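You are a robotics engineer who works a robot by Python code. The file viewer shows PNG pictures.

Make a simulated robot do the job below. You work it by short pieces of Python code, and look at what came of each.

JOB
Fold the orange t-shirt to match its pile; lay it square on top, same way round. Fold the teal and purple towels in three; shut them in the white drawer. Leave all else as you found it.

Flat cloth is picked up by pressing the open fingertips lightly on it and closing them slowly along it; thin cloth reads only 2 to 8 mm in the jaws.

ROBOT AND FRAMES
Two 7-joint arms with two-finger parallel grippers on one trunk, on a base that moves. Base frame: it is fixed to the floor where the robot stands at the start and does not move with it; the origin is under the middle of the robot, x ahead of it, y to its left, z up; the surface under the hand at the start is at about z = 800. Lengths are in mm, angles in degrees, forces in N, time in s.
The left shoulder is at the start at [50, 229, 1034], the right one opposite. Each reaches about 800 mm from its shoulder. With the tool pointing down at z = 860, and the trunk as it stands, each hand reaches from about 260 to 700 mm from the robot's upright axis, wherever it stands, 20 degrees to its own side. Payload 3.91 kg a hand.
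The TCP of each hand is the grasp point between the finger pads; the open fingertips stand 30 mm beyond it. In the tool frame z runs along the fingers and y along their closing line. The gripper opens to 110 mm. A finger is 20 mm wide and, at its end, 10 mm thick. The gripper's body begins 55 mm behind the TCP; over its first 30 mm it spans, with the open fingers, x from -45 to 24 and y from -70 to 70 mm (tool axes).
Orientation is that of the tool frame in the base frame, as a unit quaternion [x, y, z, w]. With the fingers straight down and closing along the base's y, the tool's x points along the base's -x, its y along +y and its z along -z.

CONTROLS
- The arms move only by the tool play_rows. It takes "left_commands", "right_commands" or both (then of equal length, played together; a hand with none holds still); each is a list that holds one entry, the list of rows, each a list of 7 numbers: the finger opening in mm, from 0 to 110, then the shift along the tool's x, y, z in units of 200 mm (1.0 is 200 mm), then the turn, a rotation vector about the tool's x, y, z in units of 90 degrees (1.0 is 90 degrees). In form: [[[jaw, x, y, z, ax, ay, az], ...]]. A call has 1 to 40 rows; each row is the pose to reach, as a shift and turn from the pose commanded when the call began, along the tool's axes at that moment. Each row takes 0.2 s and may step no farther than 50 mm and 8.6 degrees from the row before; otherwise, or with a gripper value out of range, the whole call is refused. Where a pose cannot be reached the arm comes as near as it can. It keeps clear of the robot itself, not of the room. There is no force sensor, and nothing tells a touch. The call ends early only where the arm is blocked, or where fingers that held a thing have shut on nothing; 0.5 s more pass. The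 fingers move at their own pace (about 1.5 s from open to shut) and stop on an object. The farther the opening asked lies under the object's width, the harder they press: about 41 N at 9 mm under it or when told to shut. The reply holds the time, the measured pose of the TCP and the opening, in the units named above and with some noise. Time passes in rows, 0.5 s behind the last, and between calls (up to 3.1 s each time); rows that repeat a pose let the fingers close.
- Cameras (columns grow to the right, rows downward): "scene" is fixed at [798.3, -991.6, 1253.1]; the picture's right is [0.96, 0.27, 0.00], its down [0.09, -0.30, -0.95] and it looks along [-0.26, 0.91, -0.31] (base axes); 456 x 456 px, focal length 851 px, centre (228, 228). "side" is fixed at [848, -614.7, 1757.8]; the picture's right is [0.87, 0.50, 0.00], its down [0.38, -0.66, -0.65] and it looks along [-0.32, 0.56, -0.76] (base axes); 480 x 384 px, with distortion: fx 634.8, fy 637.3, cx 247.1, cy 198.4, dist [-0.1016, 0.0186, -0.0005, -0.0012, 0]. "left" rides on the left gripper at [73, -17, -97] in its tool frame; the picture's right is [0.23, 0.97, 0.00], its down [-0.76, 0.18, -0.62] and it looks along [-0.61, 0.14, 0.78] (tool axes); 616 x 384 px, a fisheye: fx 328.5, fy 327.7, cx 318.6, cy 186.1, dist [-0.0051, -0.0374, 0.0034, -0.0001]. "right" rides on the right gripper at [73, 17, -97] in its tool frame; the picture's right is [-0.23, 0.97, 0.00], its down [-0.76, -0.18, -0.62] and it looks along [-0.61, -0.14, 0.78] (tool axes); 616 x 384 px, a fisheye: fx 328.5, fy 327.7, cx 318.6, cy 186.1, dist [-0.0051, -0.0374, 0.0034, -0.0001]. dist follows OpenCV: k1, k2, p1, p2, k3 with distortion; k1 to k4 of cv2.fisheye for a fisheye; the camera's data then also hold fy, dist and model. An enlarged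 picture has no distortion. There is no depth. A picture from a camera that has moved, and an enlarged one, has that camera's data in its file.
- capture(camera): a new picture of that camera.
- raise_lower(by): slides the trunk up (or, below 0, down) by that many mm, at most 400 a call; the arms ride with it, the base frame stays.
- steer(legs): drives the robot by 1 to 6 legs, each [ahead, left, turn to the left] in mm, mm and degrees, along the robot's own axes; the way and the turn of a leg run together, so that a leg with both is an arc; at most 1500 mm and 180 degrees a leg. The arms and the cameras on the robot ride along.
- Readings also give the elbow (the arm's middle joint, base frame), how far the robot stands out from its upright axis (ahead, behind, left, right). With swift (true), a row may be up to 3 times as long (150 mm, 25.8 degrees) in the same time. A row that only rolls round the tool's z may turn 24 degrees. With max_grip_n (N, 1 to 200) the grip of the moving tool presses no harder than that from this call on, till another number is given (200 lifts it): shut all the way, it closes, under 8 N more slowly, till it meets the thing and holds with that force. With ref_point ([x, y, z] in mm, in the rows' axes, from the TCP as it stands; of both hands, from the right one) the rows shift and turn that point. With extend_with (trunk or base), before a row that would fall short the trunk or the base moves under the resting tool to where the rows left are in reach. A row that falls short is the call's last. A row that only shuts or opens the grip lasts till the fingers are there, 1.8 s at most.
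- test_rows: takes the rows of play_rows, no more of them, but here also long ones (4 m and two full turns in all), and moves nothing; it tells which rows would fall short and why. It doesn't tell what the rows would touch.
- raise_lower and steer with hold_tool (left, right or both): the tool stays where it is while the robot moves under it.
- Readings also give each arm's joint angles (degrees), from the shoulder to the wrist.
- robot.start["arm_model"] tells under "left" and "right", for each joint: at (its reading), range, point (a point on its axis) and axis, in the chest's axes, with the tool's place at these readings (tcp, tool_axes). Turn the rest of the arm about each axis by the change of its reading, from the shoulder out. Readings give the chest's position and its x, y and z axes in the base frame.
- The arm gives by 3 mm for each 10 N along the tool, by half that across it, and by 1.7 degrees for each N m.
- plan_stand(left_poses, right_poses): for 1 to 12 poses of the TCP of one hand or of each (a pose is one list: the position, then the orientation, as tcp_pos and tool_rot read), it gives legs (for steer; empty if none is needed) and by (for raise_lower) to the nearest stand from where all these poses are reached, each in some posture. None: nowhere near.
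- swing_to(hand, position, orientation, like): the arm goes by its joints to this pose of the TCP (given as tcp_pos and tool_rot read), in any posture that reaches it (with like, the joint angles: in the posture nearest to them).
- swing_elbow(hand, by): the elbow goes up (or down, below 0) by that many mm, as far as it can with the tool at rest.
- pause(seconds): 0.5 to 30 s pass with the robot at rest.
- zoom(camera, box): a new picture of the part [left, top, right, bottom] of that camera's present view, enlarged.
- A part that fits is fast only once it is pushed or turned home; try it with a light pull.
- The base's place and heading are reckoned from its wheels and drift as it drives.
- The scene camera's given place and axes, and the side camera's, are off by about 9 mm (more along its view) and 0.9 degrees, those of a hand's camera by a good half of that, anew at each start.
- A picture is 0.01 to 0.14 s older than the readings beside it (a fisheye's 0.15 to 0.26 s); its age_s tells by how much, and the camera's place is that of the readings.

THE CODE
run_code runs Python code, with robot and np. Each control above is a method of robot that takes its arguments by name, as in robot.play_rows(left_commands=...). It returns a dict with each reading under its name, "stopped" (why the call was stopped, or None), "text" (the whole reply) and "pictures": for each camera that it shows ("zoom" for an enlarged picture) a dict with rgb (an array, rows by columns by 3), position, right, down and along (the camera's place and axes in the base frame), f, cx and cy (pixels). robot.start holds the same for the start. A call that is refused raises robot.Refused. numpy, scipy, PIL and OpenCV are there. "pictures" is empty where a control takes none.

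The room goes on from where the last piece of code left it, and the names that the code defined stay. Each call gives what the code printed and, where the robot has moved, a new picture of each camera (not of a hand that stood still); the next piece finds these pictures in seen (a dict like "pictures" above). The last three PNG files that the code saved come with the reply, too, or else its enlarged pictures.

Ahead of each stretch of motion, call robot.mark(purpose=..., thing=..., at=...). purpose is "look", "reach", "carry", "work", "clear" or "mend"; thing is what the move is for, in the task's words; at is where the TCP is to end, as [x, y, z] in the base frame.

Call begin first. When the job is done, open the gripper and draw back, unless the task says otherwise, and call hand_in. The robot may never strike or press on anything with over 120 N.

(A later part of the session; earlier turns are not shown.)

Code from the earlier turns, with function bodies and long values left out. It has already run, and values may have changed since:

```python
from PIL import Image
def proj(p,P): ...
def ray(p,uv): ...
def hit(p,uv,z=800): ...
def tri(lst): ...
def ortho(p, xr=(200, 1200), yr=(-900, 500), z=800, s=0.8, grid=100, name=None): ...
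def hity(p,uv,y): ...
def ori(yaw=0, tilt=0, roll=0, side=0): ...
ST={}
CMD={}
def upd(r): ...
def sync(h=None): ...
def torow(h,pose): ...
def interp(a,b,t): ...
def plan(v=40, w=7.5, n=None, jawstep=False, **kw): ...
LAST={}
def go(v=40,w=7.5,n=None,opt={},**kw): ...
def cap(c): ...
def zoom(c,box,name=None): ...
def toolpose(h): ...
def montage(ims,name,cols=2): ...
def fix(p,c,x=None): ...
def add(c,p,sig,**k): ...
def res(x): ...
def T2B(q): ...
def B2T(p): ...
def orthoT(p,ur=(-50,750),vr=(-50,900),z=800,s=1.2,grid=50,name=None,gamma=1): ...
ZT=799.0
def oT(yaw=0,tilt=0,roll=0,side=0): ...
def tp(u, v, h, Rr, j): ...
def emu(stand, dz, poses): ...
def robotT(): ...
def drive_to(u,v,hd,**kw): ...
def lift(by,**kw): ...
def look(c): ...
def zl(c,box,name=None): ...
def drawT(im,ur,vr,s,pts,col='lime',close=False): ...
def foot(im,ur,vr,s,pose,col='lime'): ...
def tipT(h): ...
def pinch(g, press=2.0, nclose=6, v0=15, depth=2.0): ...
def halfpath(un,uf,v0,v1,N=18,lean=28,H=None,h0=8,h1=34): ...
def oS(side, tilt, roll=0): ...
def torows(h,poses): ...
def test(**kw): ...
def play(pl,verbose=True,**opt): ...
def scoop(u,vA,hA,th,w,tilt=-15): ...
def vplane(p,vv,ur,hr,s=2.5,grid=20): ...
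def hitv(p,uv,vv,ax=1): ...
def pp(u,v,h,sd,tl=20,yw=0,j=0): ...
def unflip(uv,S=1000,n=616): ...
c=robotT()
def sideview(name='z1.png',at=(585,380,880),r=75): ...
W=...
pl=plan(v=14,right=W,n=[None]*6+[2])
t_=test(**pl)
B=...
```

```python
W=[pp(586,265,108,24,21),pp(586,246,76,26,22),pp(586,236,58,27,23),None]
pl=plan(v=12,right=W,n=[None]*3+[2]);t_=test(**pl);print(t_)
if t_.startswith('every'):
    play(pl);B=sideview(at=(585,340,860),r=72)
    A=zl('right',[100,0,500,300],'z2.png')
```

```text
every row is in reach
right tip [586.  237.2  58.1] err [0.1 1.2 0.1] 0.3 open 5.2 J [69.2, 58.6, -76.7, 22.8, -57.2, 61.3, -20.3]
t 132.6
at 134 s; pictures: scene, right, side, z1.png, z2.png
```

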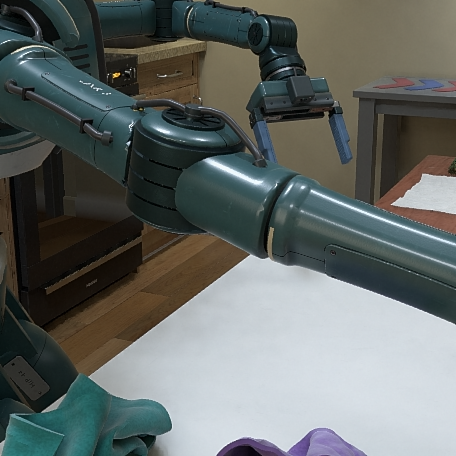

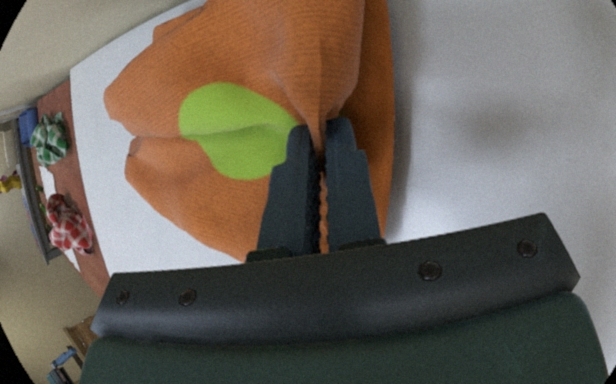

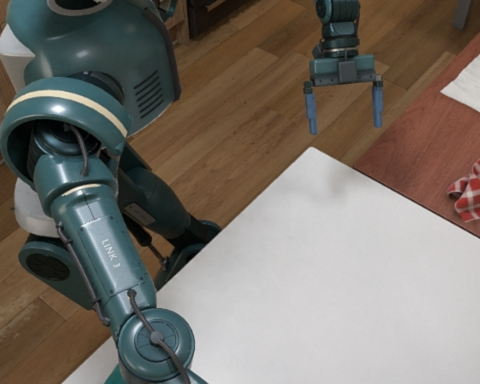

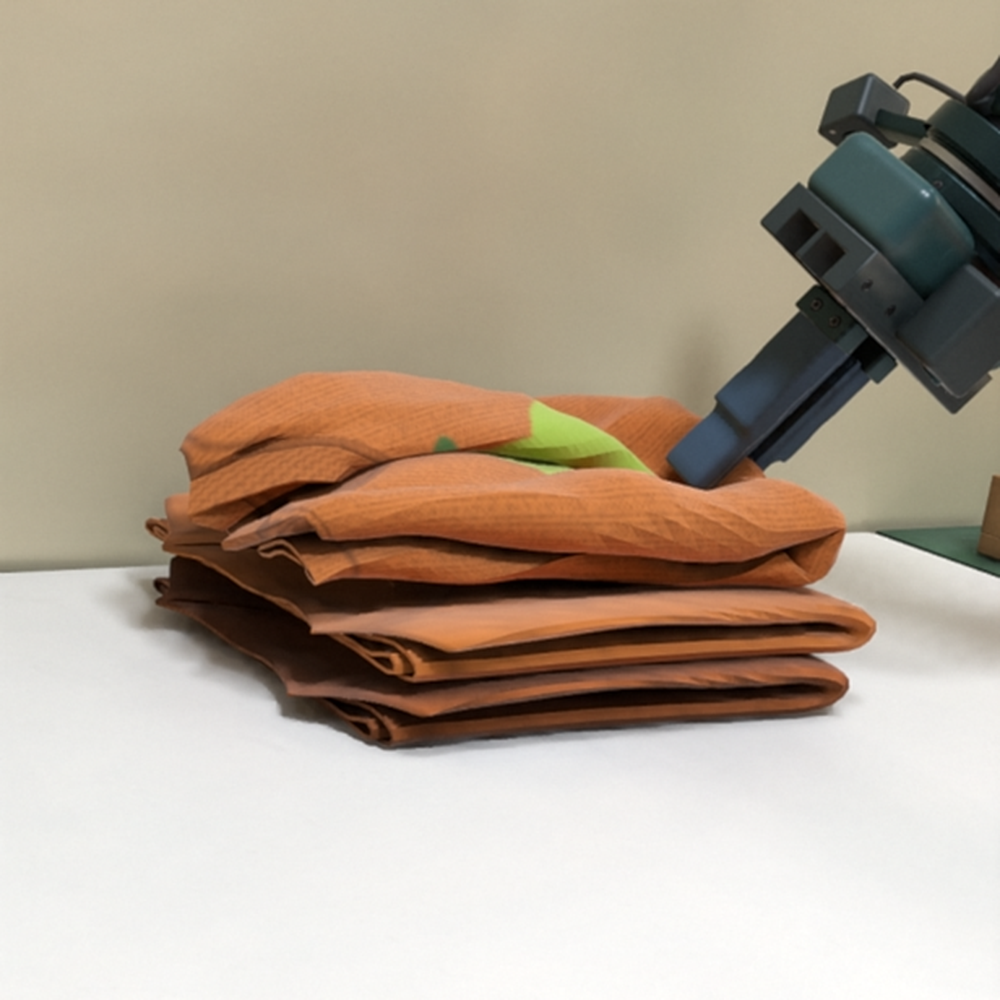

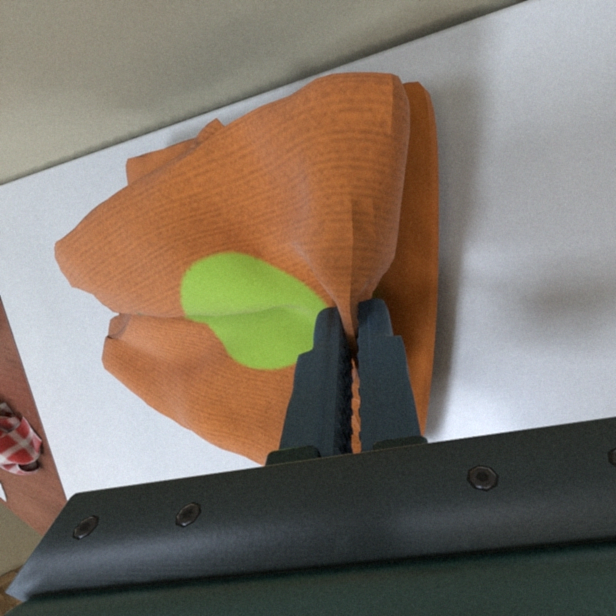

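```python
robot.mark(purpose='clear',thing='folded orange t-shirt on its pile',at=list(pp(575,330,130,5,25)[0]))
W=[pp(586,231,52,25,25),pp(586,236,57,25,25,j=26),pp(574,220,82,22,26,j=34),pp(568,270,125,10,26,j=30),pp(565,370,150,0,24,j=10),None]
pl=plan(v=[8,8,12,20,25,10],right=W,n=[None,2,None,None,None,2]);t_=test(**pl);print(t_)
if t_.startswith('every'):
    play(pl);B=sideview(at=(585,340,860),r=72)
    A=zl('right',[130,0,560,300],'z2.png');orthoT(A,(460,720),(180,480),z=855,s=3,grid=20,name='o.png')
```

```text
every row is in reach
right tip [565.  370.1 150.9] err [-0.1  0.2  0.8] 0.4 open 9.8 J [90.3, 55.7, -92.2, 61.6, -105.3, 70.1, 42.9]
t 137.6
at 138 s; pictures: scene, right, side, z1.png, z2.png, o.png
```

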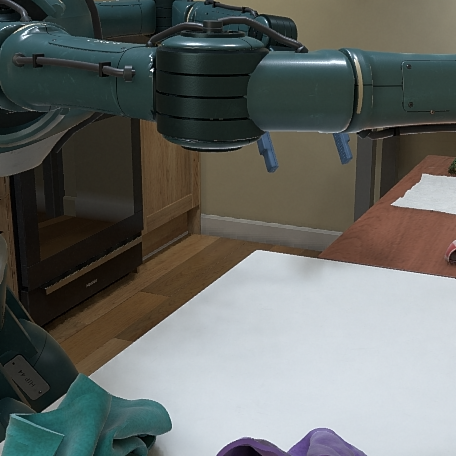

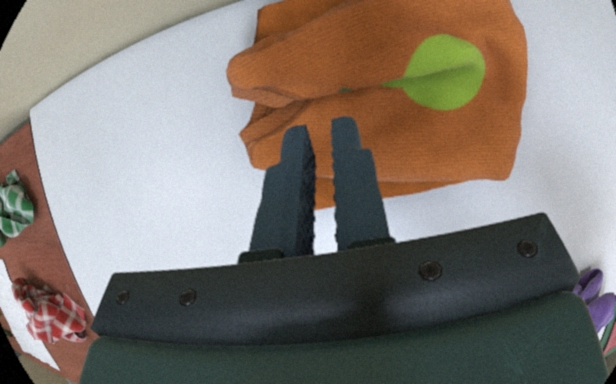

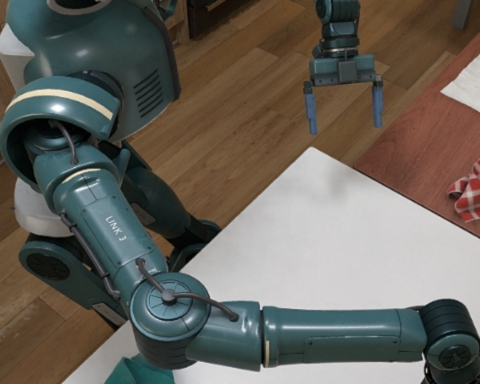

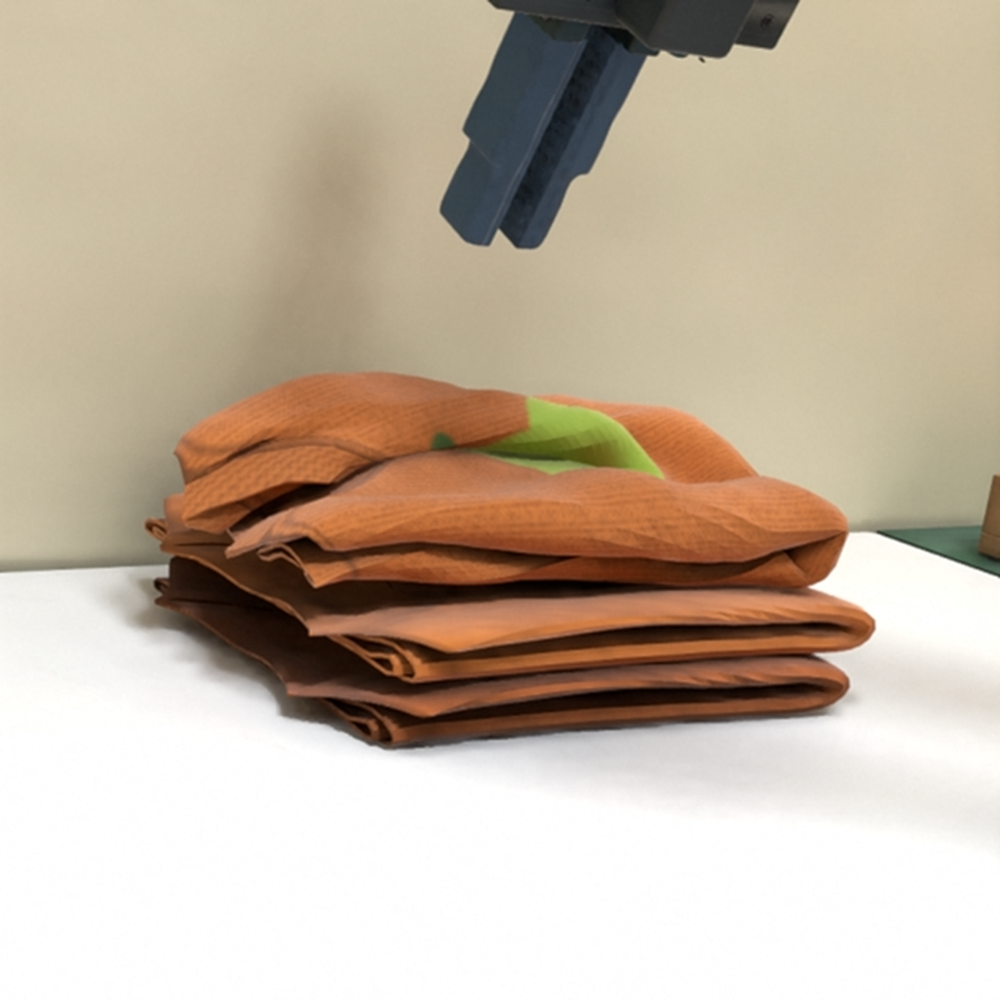

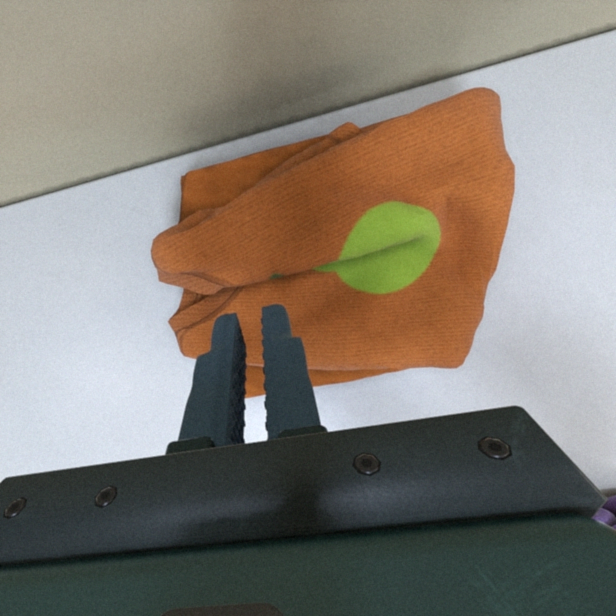

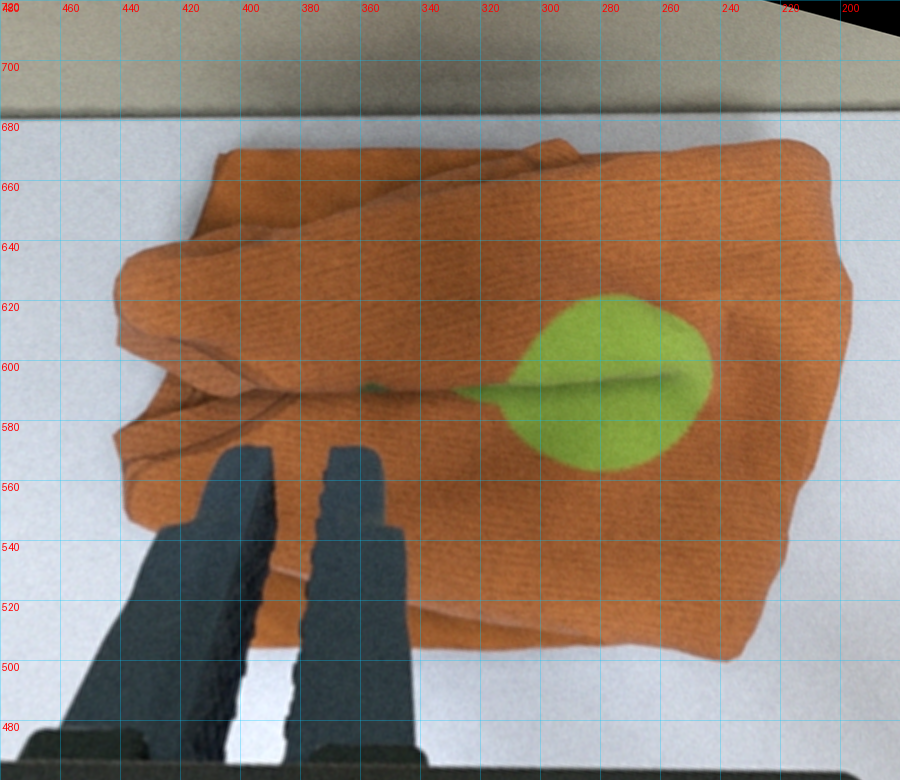

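```python
B=sideview('z1.png',at=(592,425,850),r=34)
A=zl('right',[200,0,360,190]);Image.fromarray((255*(A['rgb']/255.)**0.75).astype(np.uint8)).resize((1000,1000),Image.LANCZOS).save('z2.png')
print(B2T(A['position']).round(),B2T(B['position']).round())
```

```text
[ 579.  357. 1100.] [  13.  815. 1020.]
at 138 s; pictures: z1.png, z2.png
```

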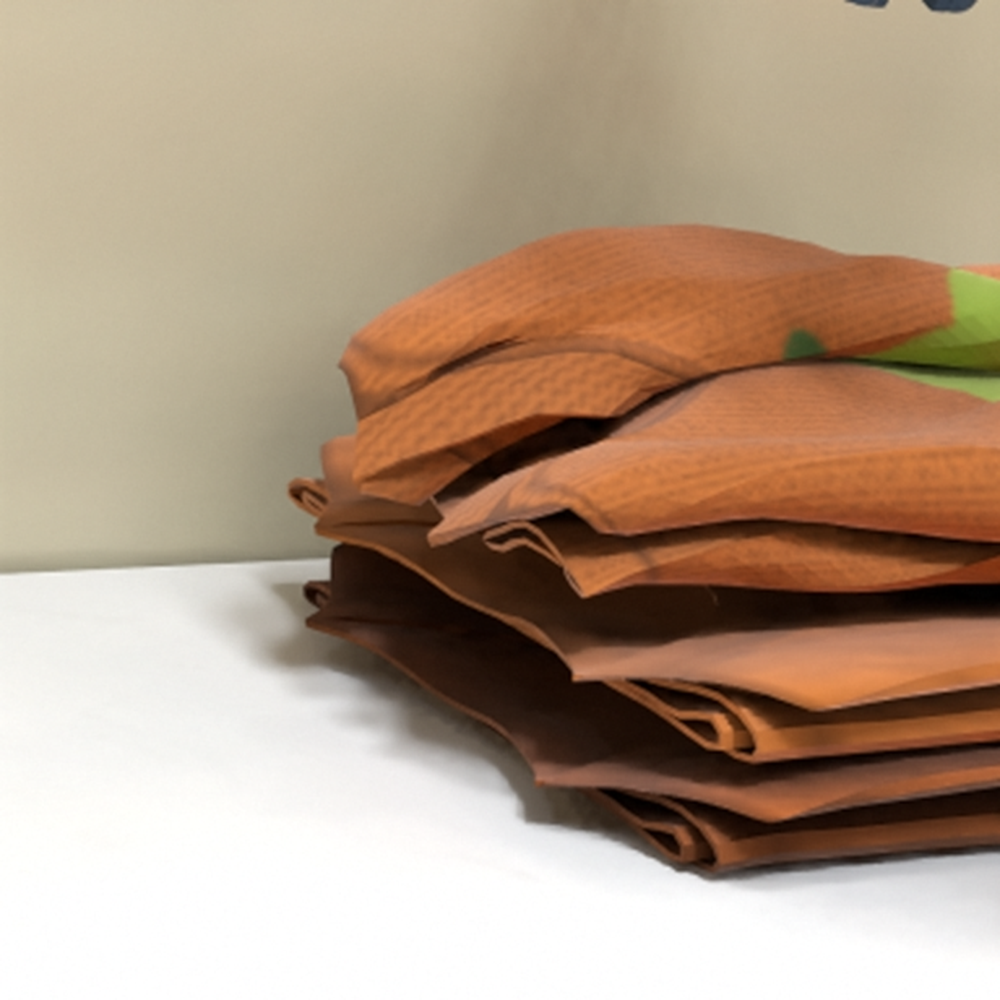

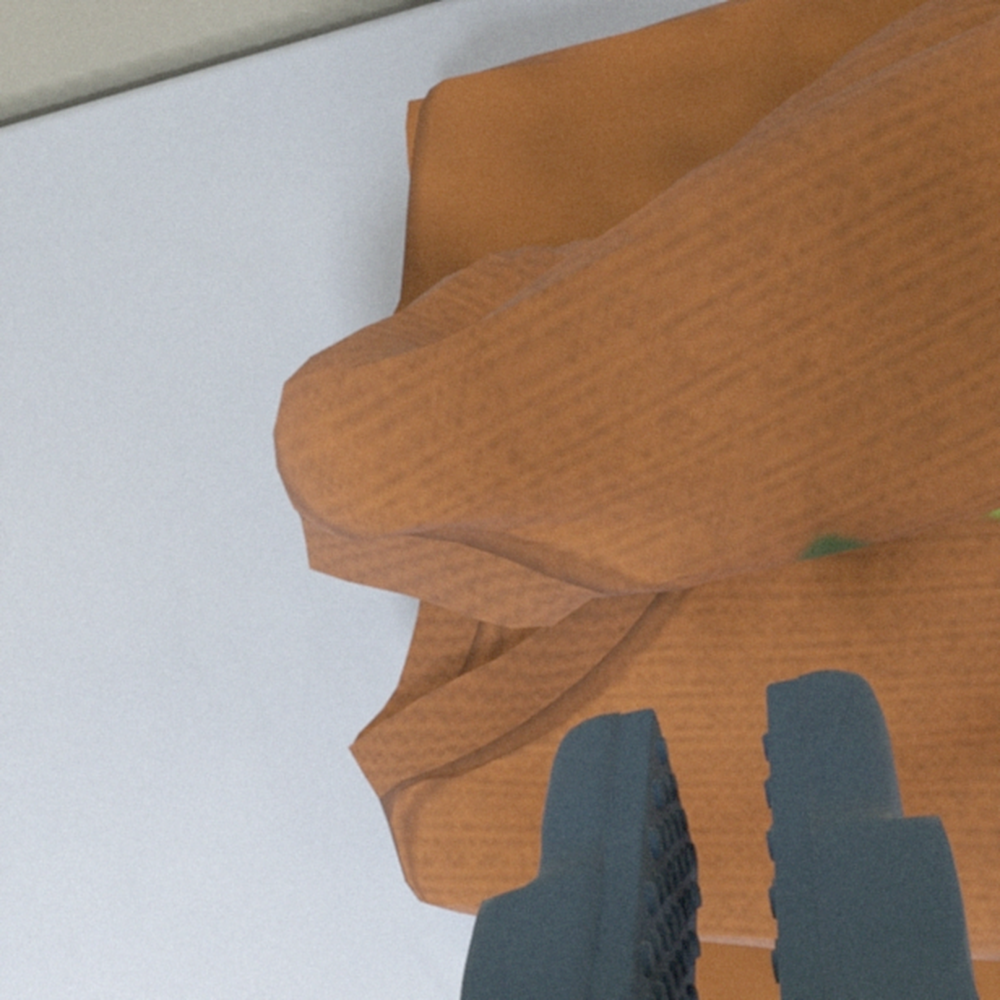

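```python
sc=616/1000
for nm,ua,ub in[('near neck',(352,748),(430,542)),('far neck',(311,568),(356,484)),('near shoulder',(423,900),(605,533)),('leaf',(830,547),(803,346)),('collar valley',(660,593),(685,386)),('far collar corner',(597,596),(620,418))]:
    X,e=tri([(A,(ua[0]*sc,ua[1]*sc)),(B,unflip(ub))]);print(nm,(B2T(X)-[0,0,ZT]).round(),e)
print('arch top',hitv(B,unflip((650,226)),612,0)-[0,0,ZT],'near wing top',hitv(B,unflip((850,400)),570,0)-[0,0,ZT],'pile neck',hitv(B,unflip((575,680)),532,0)-[0,0,ZT],'pile top',hitv(B,unflip((900,640)),515,0)-[0,0,ZT])
def spread(un,hn,w,tl,vv=385):
    return tp(un+w/2*np.cos(np.radians(tl)),vv,hn+w/2*np.sin(np.radians(tl)),oT(tilt=tl,roll=-90),w)
for tl in(14,16,18,20):
    print(tl,test(right=[spread(575,90,0,tl+3),spread(578,55,0,tl),spread(552,55,70,tl)])[:100])
```

```text
near neck [574. 446.  43.] [0.8, 0.8]
far neck [606. 444.  45.] [0.9, 0.9]
near shoulder [544. 433.  54.] [4.6, 4.6]
leaf [589. 355.  76.] [1.5, 1.5]
collar valley [588. 382.  68.] [1.0, 1.0]
far collar corner [590. 394.  61.] [0.1, 0.1]
arch top [612. 377.  95.] near wing top [570. 354.  70.] pile neck [532. 438.  29.] pile top [515. 379.  39.]
14 every row is in reach
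16 every row is in reach
18 every row is in reach
20 every row is in reach
at 138 s; pictures: scene, side
```

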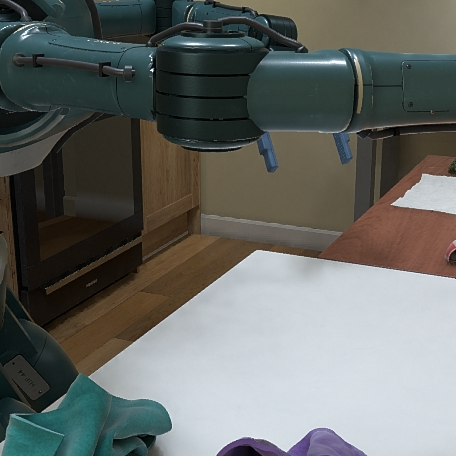

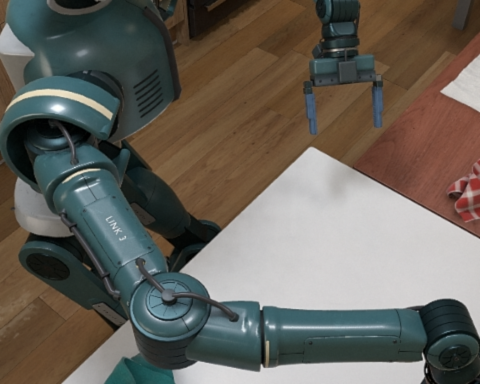

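```python
robot.mark(purpose='work',thing='folded orange t-shirt: spread its collar end flat',at=list(spread(549,58,72,14)[0]))
go(v=[20,12,4],right=[spread(565,100,0,16),spread(573,68,0,14),spread(574,59,0,14)])
e=tipT('right')[2]-59;print(e)
h0=59+max(0,e-0.8)
W=[spread(574-26*k/12,h0-2*k/12,74*k/12,14) for k in range(1,13)]+[None]
go(right=W,n=[1]*12+[2])
B=sideview('z1.png',at=(585,360,860),r=66);A=zl('right',[100,0,540,300],'z2.png')
```

```text
right tip [574.1 384.9  59.6] err [ 0.  -0.1  0.6] 0.2 open 0.0 J [81.3, 39.9, -91.3, 31.5, -94.0, 67.9, -63.0]
t 141.8
0.6000000000000014
right tip [583.5 385.7  66.6] err [-0.4  0.7  0.6] 0.2 open 74.2 J [81.8, 35.4, -90.4, 22.0, -92.9, 68.6, -68.4]
t 145.3
at 145 s; pictures: scene, right, side, z1.png, z2.png
```

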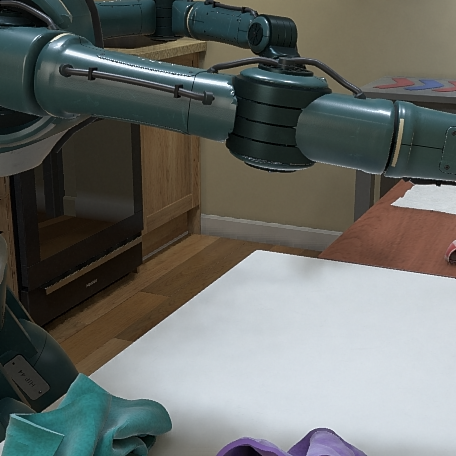

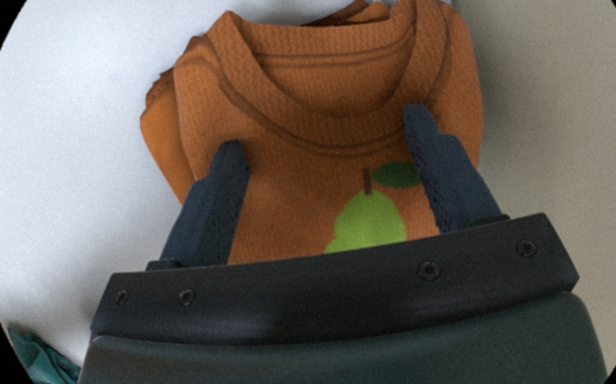

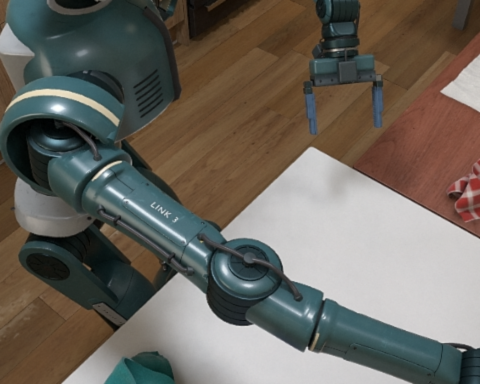

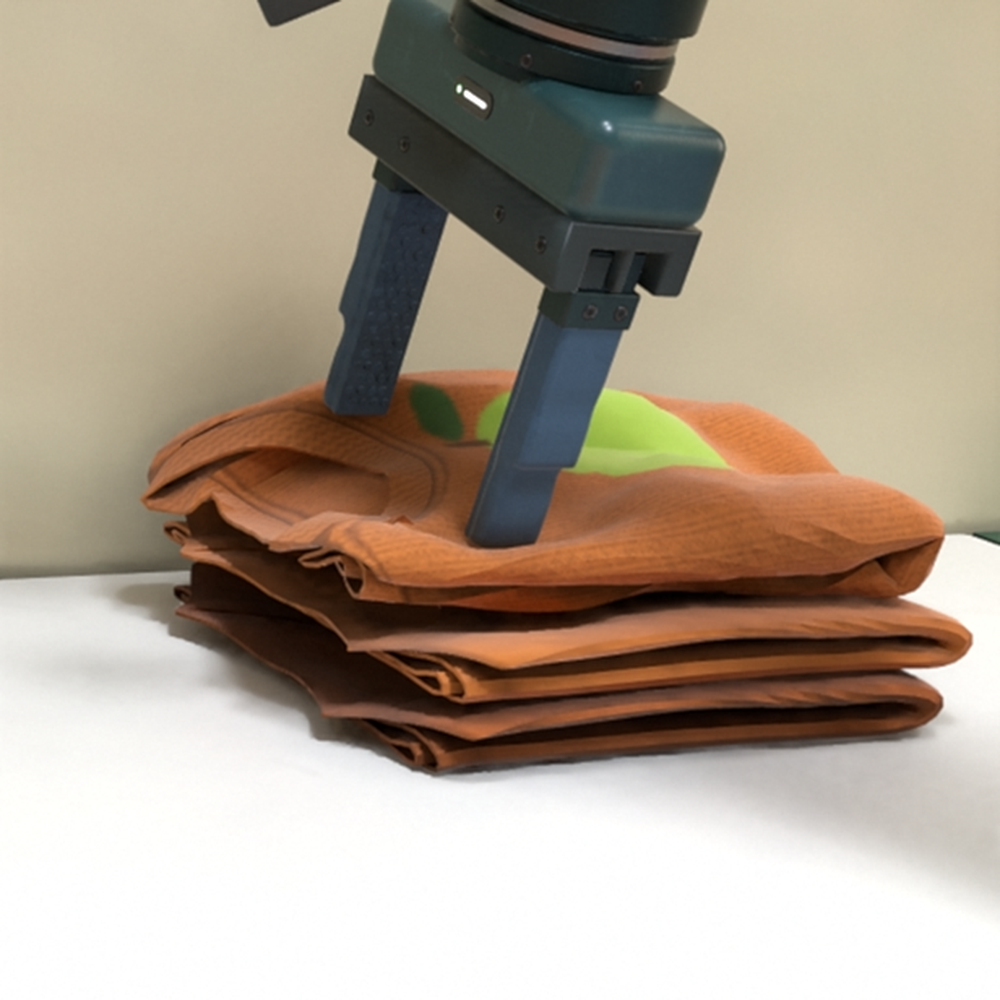

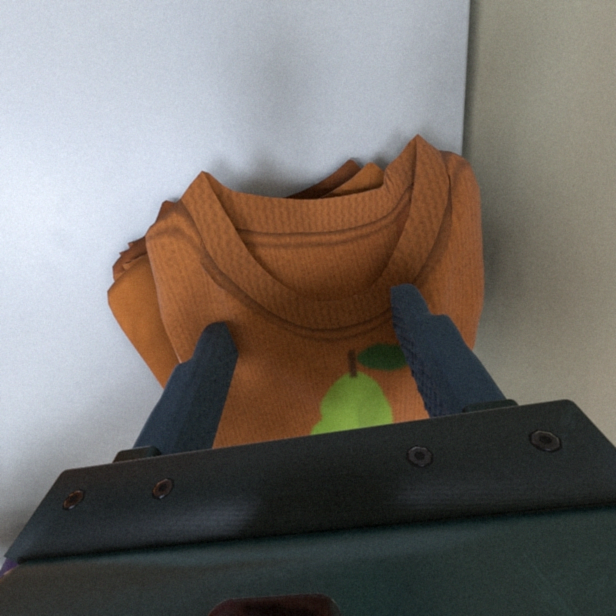

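```python
for nm,ua,ub in[('near neck',(203,171),(272,548)),('far neck',(417,135),(141,503)),('near shoulder',(147,236),(385,583)),('stem',(352,352),(440,445)),('pile NL',(108,290),(505,668)),('hem corner',(163,202),(372,602))]:
    X,e=tri([(A,ua),(B,unflip(ub))]);print(nm,(B2T(X)-[0,0,ZT]).round(),e)
print('far edge',B2T(hit(A,(484,250),ZT+62)).round(),'arch top',hitv(B,unflip((450,372)),630,0)-[0,0,ZT])
orthoT(A,(470,720),(280,480),z=ZT+55,s=3.5,grid=20,name='o.png')
```

```text
near neck [560. 452.  50.] [1.9, 1.9]
far neck [654. 442.  38.] [2.5, 2.5]
near shoulder [528. 435.  48.] [3.1, 3.1]
stem [601. 363.  69.] [0.2, 0.2]
pile NL [496. 414.  32.] [3.5, 3.5]
hem corner [536. 439.  41.] [8.4, 8.4]
far edge [677. 392. 861.] arch top [630. 341.  87.]
at 145 s; pictures: o.png
```

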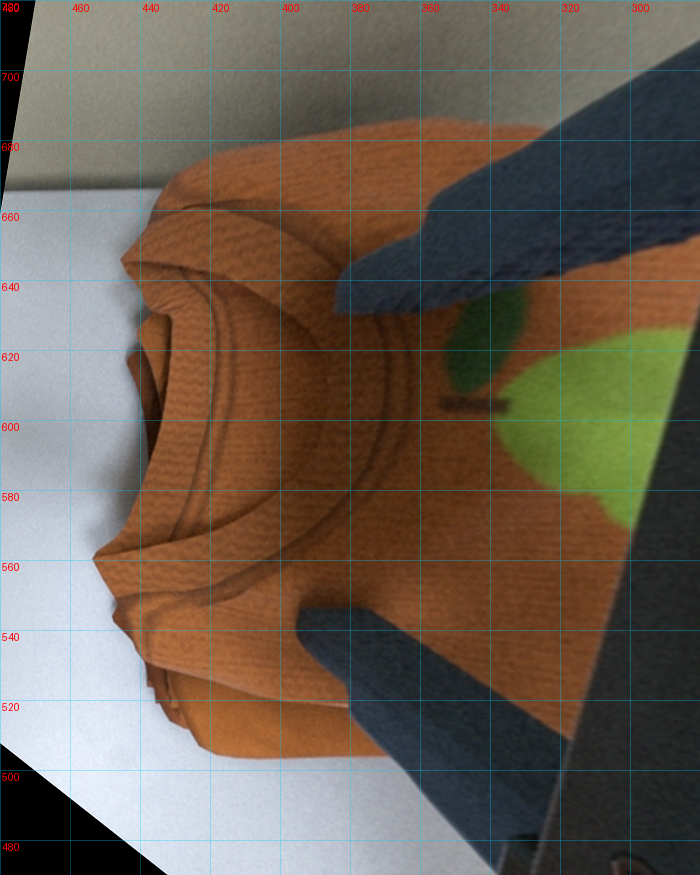

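```python
h0=57
for it in range(3):
    h0-=2.5;go(right=[spread(548,h0,74,14)]);e=tipT('right')[2]-(h0+37*np.sin(np.radians(14)));print(h0,e)
    if e>1.1:break
go(v=5,right=[spread(526,h0,74,13),None],n=[None,1])
B=sideview('z1.png',at=(585,360,860),r=66);A=zl('right',[100,0,540,300]);orthoT(A,(470,720),(280,480),z=ZT+55,s=3.5,grid=20,name='o.png')
```

```text
right tip [584.  385.1  64.2] err [0.  0.  0.7] 0.2 open 74.2 J [81.5, 35.1, -90.3, 21.1, -92.7, 68.3, -69.0]
t 145.9
54.5 0.7488898628122982
right tip [584.1 384.8  62.1] err [ 0.  -0.2  1.1] 0.2 open 74.2 J [81.3, 34.8, -90.2, 20.5, -92.6, 68.1, -69.3]
t 146.5
52.0 1.1488898628122968
right tip [561.5 384.9  61. ] err [-0.6  0.   0.6] 0.2 open 74.2 J [81.6, 43.1, -91.8, 38.2, -94.6, 69.2, -59.4]
t 147.9
at 148 s; pictures: scene, right, side, z1.png, o.png
```

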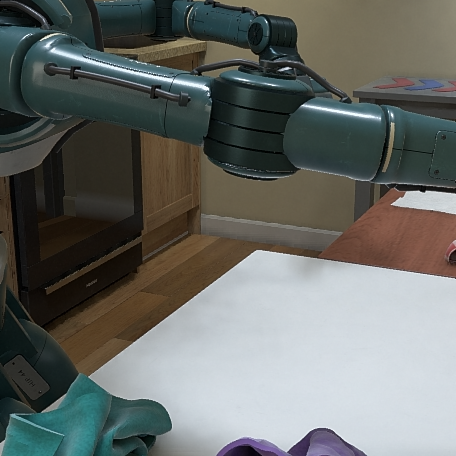

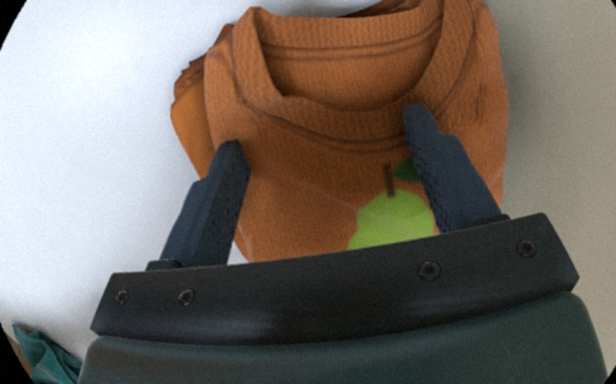

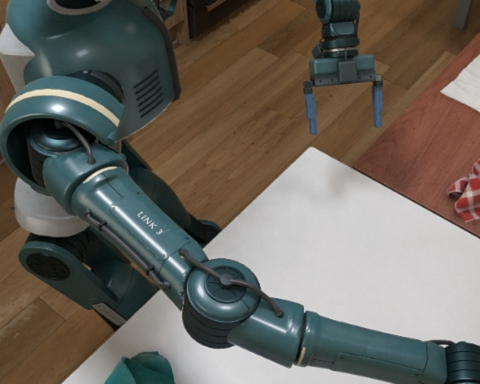

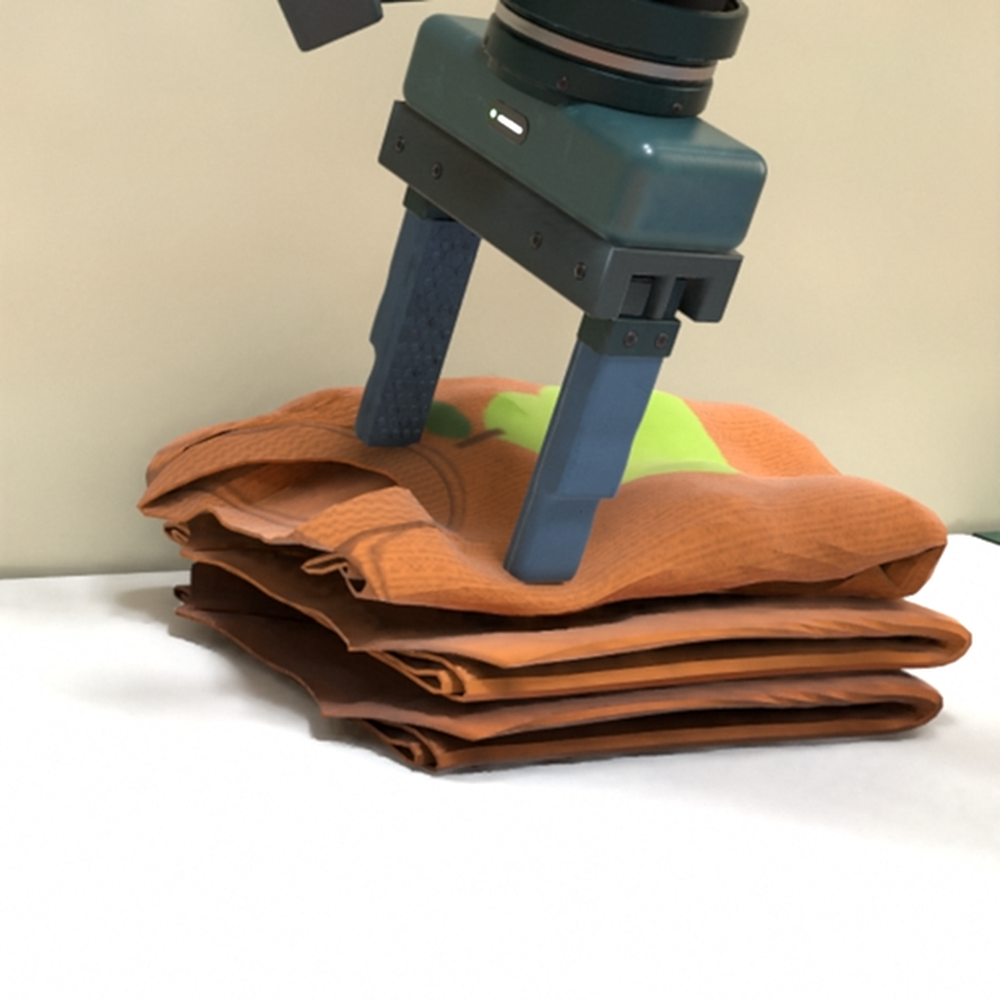

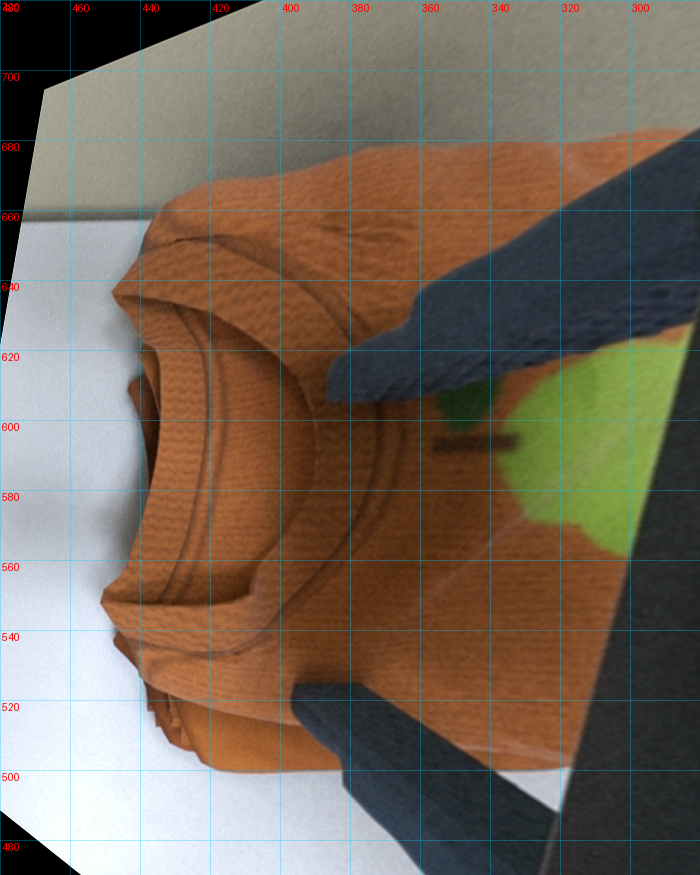

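```python
robot.mark(purpose='clear',thing='folded orange t-shirt on its pile',at=list(tp(510,385,135,oT(tilt=22,roll=-90),50)[0]))
go(v=[12,20,20],right=[spread(524,80,74,14),tp(510,380,135,oT(tilt=22,roll=-90),60),None],n=[None,None,2])
B=sideview('z1.png',at=(585,350,860),r=66);A=zl('right',[200,0,616,300],'z2.png');orthoT(A,(470,720),(180,480),z=ZT+52,s=3,grid=20,name='o.png')
```

```text
right tip [510.4 380.  135.5] err [ 0.4 -0.1  0.5] 0.2 open 59.8 J [92.9, 61.7, -97.6, 77.7, -105.1, 71.4, -36.7]
t 149.8
at 150 s; pictures: scene, right, side, z1.png, z2.png, o.png
```

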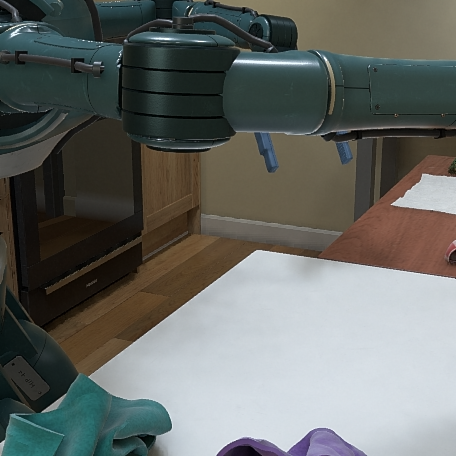

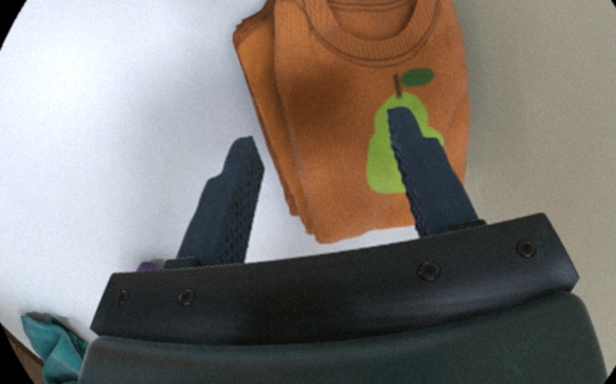

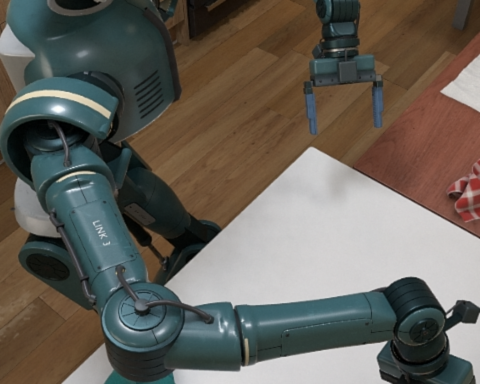

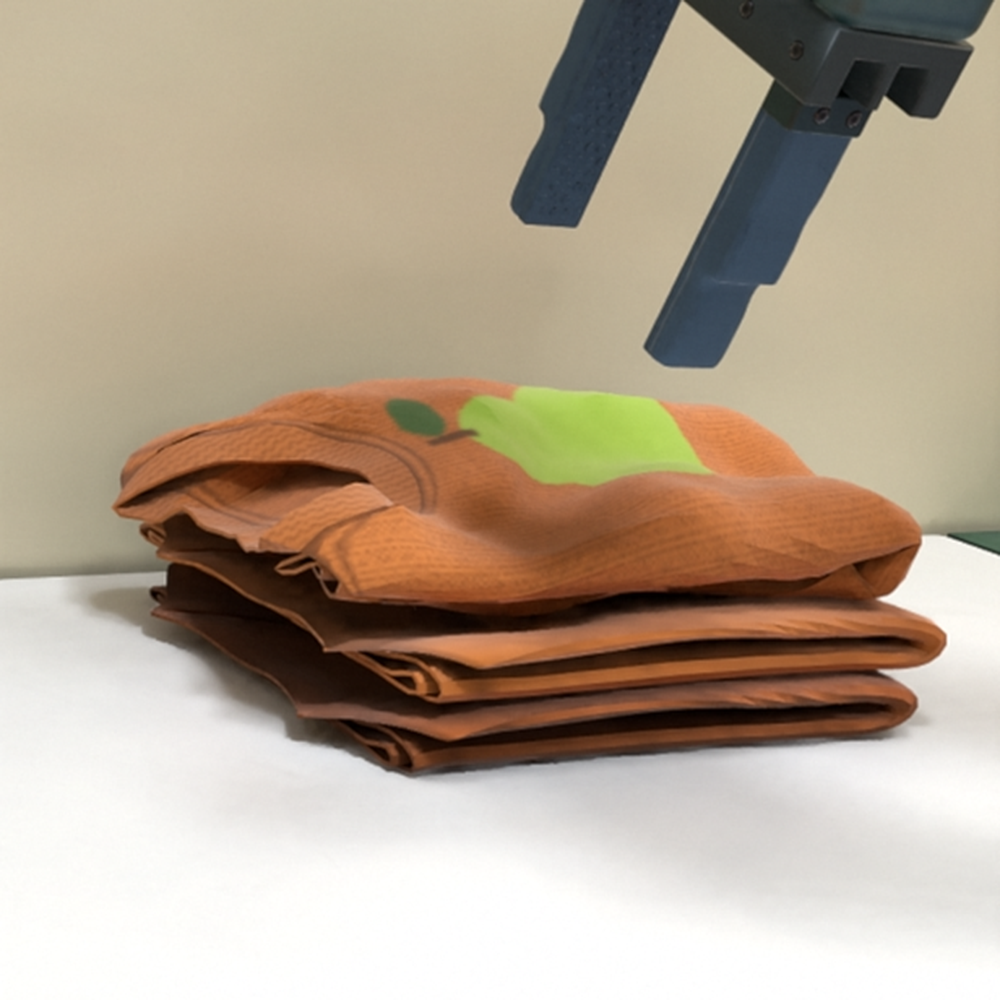

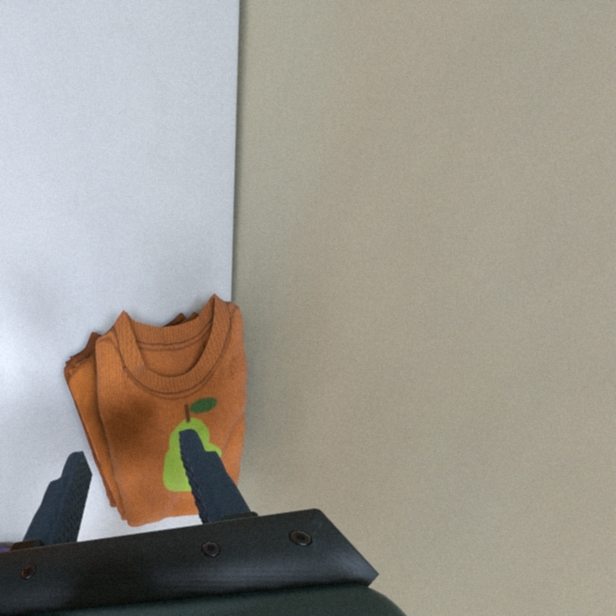

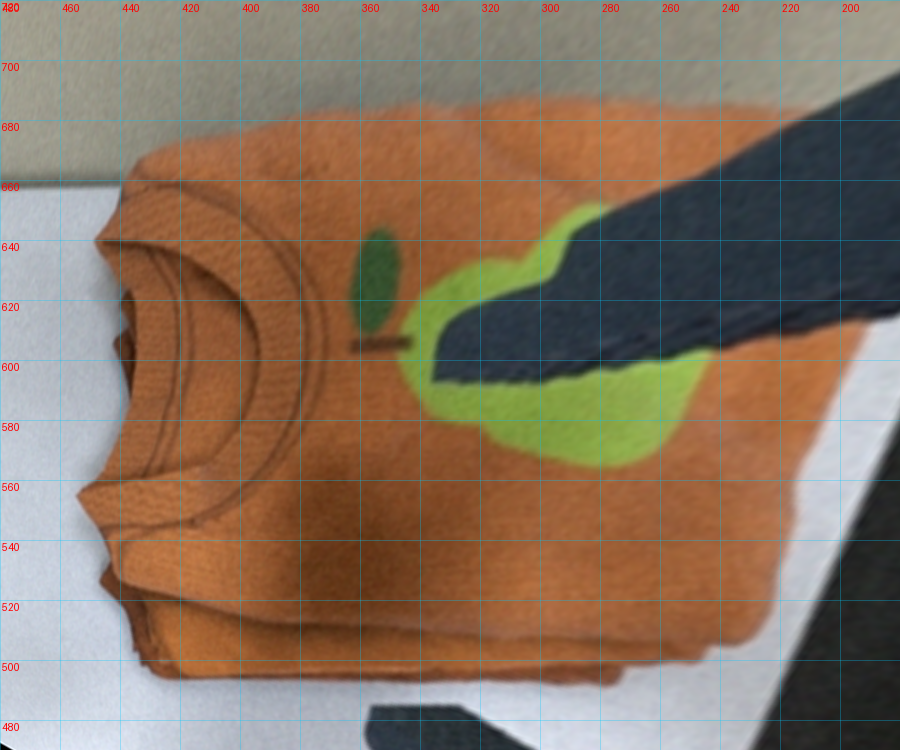

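```python
robot.mark(purpose='work',thing='folded orange t-shirt: pull out the pleat in its lower half',at=list(spread(520,46,0,32,398)[0]))
go(v=[20,10,4],right=[spread(502,60,50,18,398),spread(505,42,49,18,398),spread(506,36.5,49,18,398)])
print(tipT('right'),36.5+24.5*np.sin(np.radians(18)))
B=sideview('z1.png',at=(540,395,850),r=45)
```

```text
right tip [529.5 399.1  44.2] err [0.3 1.2 0.1] 0.3 open 50.0 J [82.3, 51.5, -97.8, 60.9, -101.4, 63.0, -41.9]
t 151.6
[529.5 399.1  44.2] 44.07091636218621
at 152 s; pictures: scene, right, side, z1.png
```

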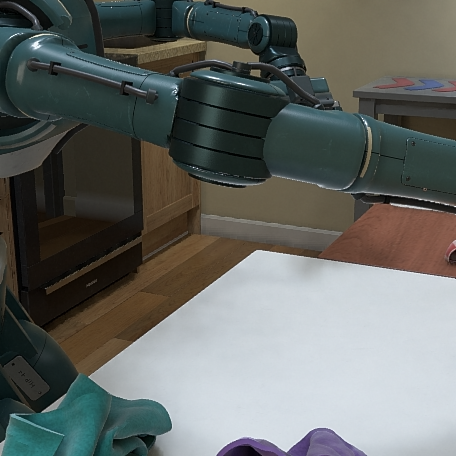

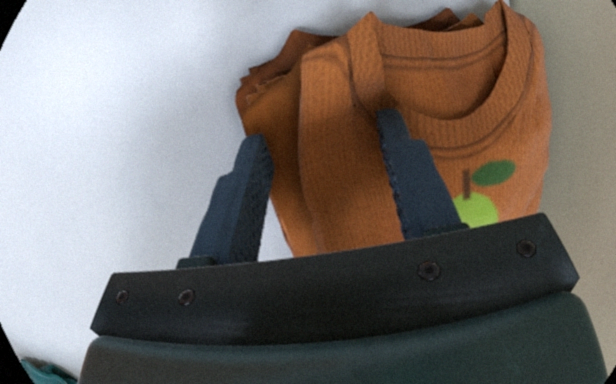

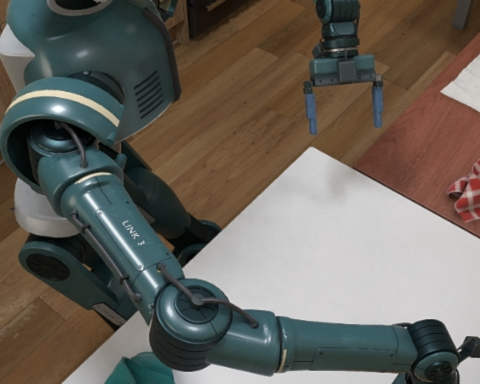

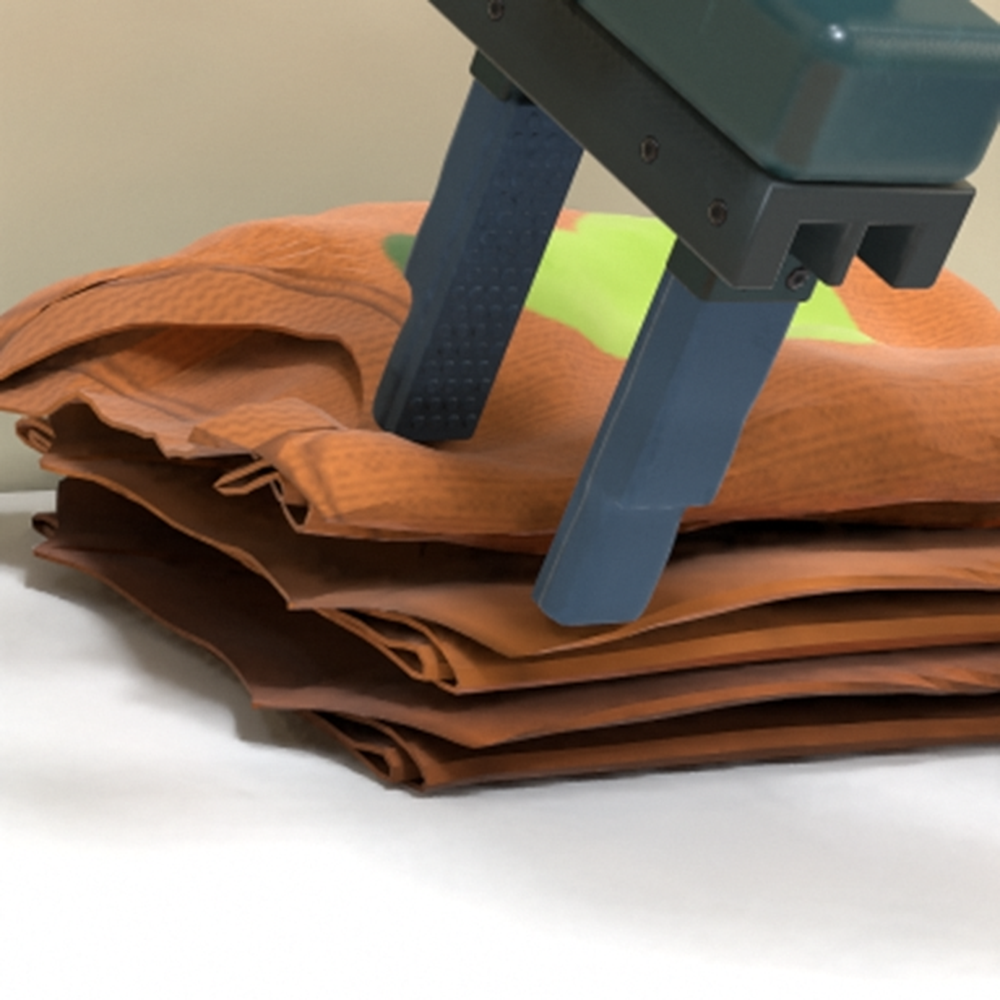

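```python
W=[spread(506+34*k/8,36.5+5.5*(k/8)**1.5,49-35*k/8,18+15*k/8,398) for k in range(1,9)]
q=spread(542,45,8,33,398);W+=[(q[0],q[1],0),None]
go(right=W,n=[1]*8+[1,2])
if ST['right_opening']>2 and not LAST['r']['stopped']:
    go(v=6,right=[spread(542,50,0,33,398),spread(522,49,0,35,396),None])
B=sideview('z1.png',at=(585,360,860),r=66);A=zl('right',[150,0,560,260],'z2.png')
```

```text
right tip [545.7 398.   47.6] err [ 0.2 -0.2  0.4] 0.3 open 4.5 J [81.5, 56.2, -100.7, 72.4, -120.7, 53.3, -24.7]
t 154.0
right tip [521.5 395.9  49.4] err [-0.5 -0.1  0.4] 0.1 open 4.5 J [82.6, 59.8, -103.1, 81.5, -126.6, 54.5, -16.8]
t 155.5
at 157 s; pictures: scene, right, side, z1.png, z2.png
```

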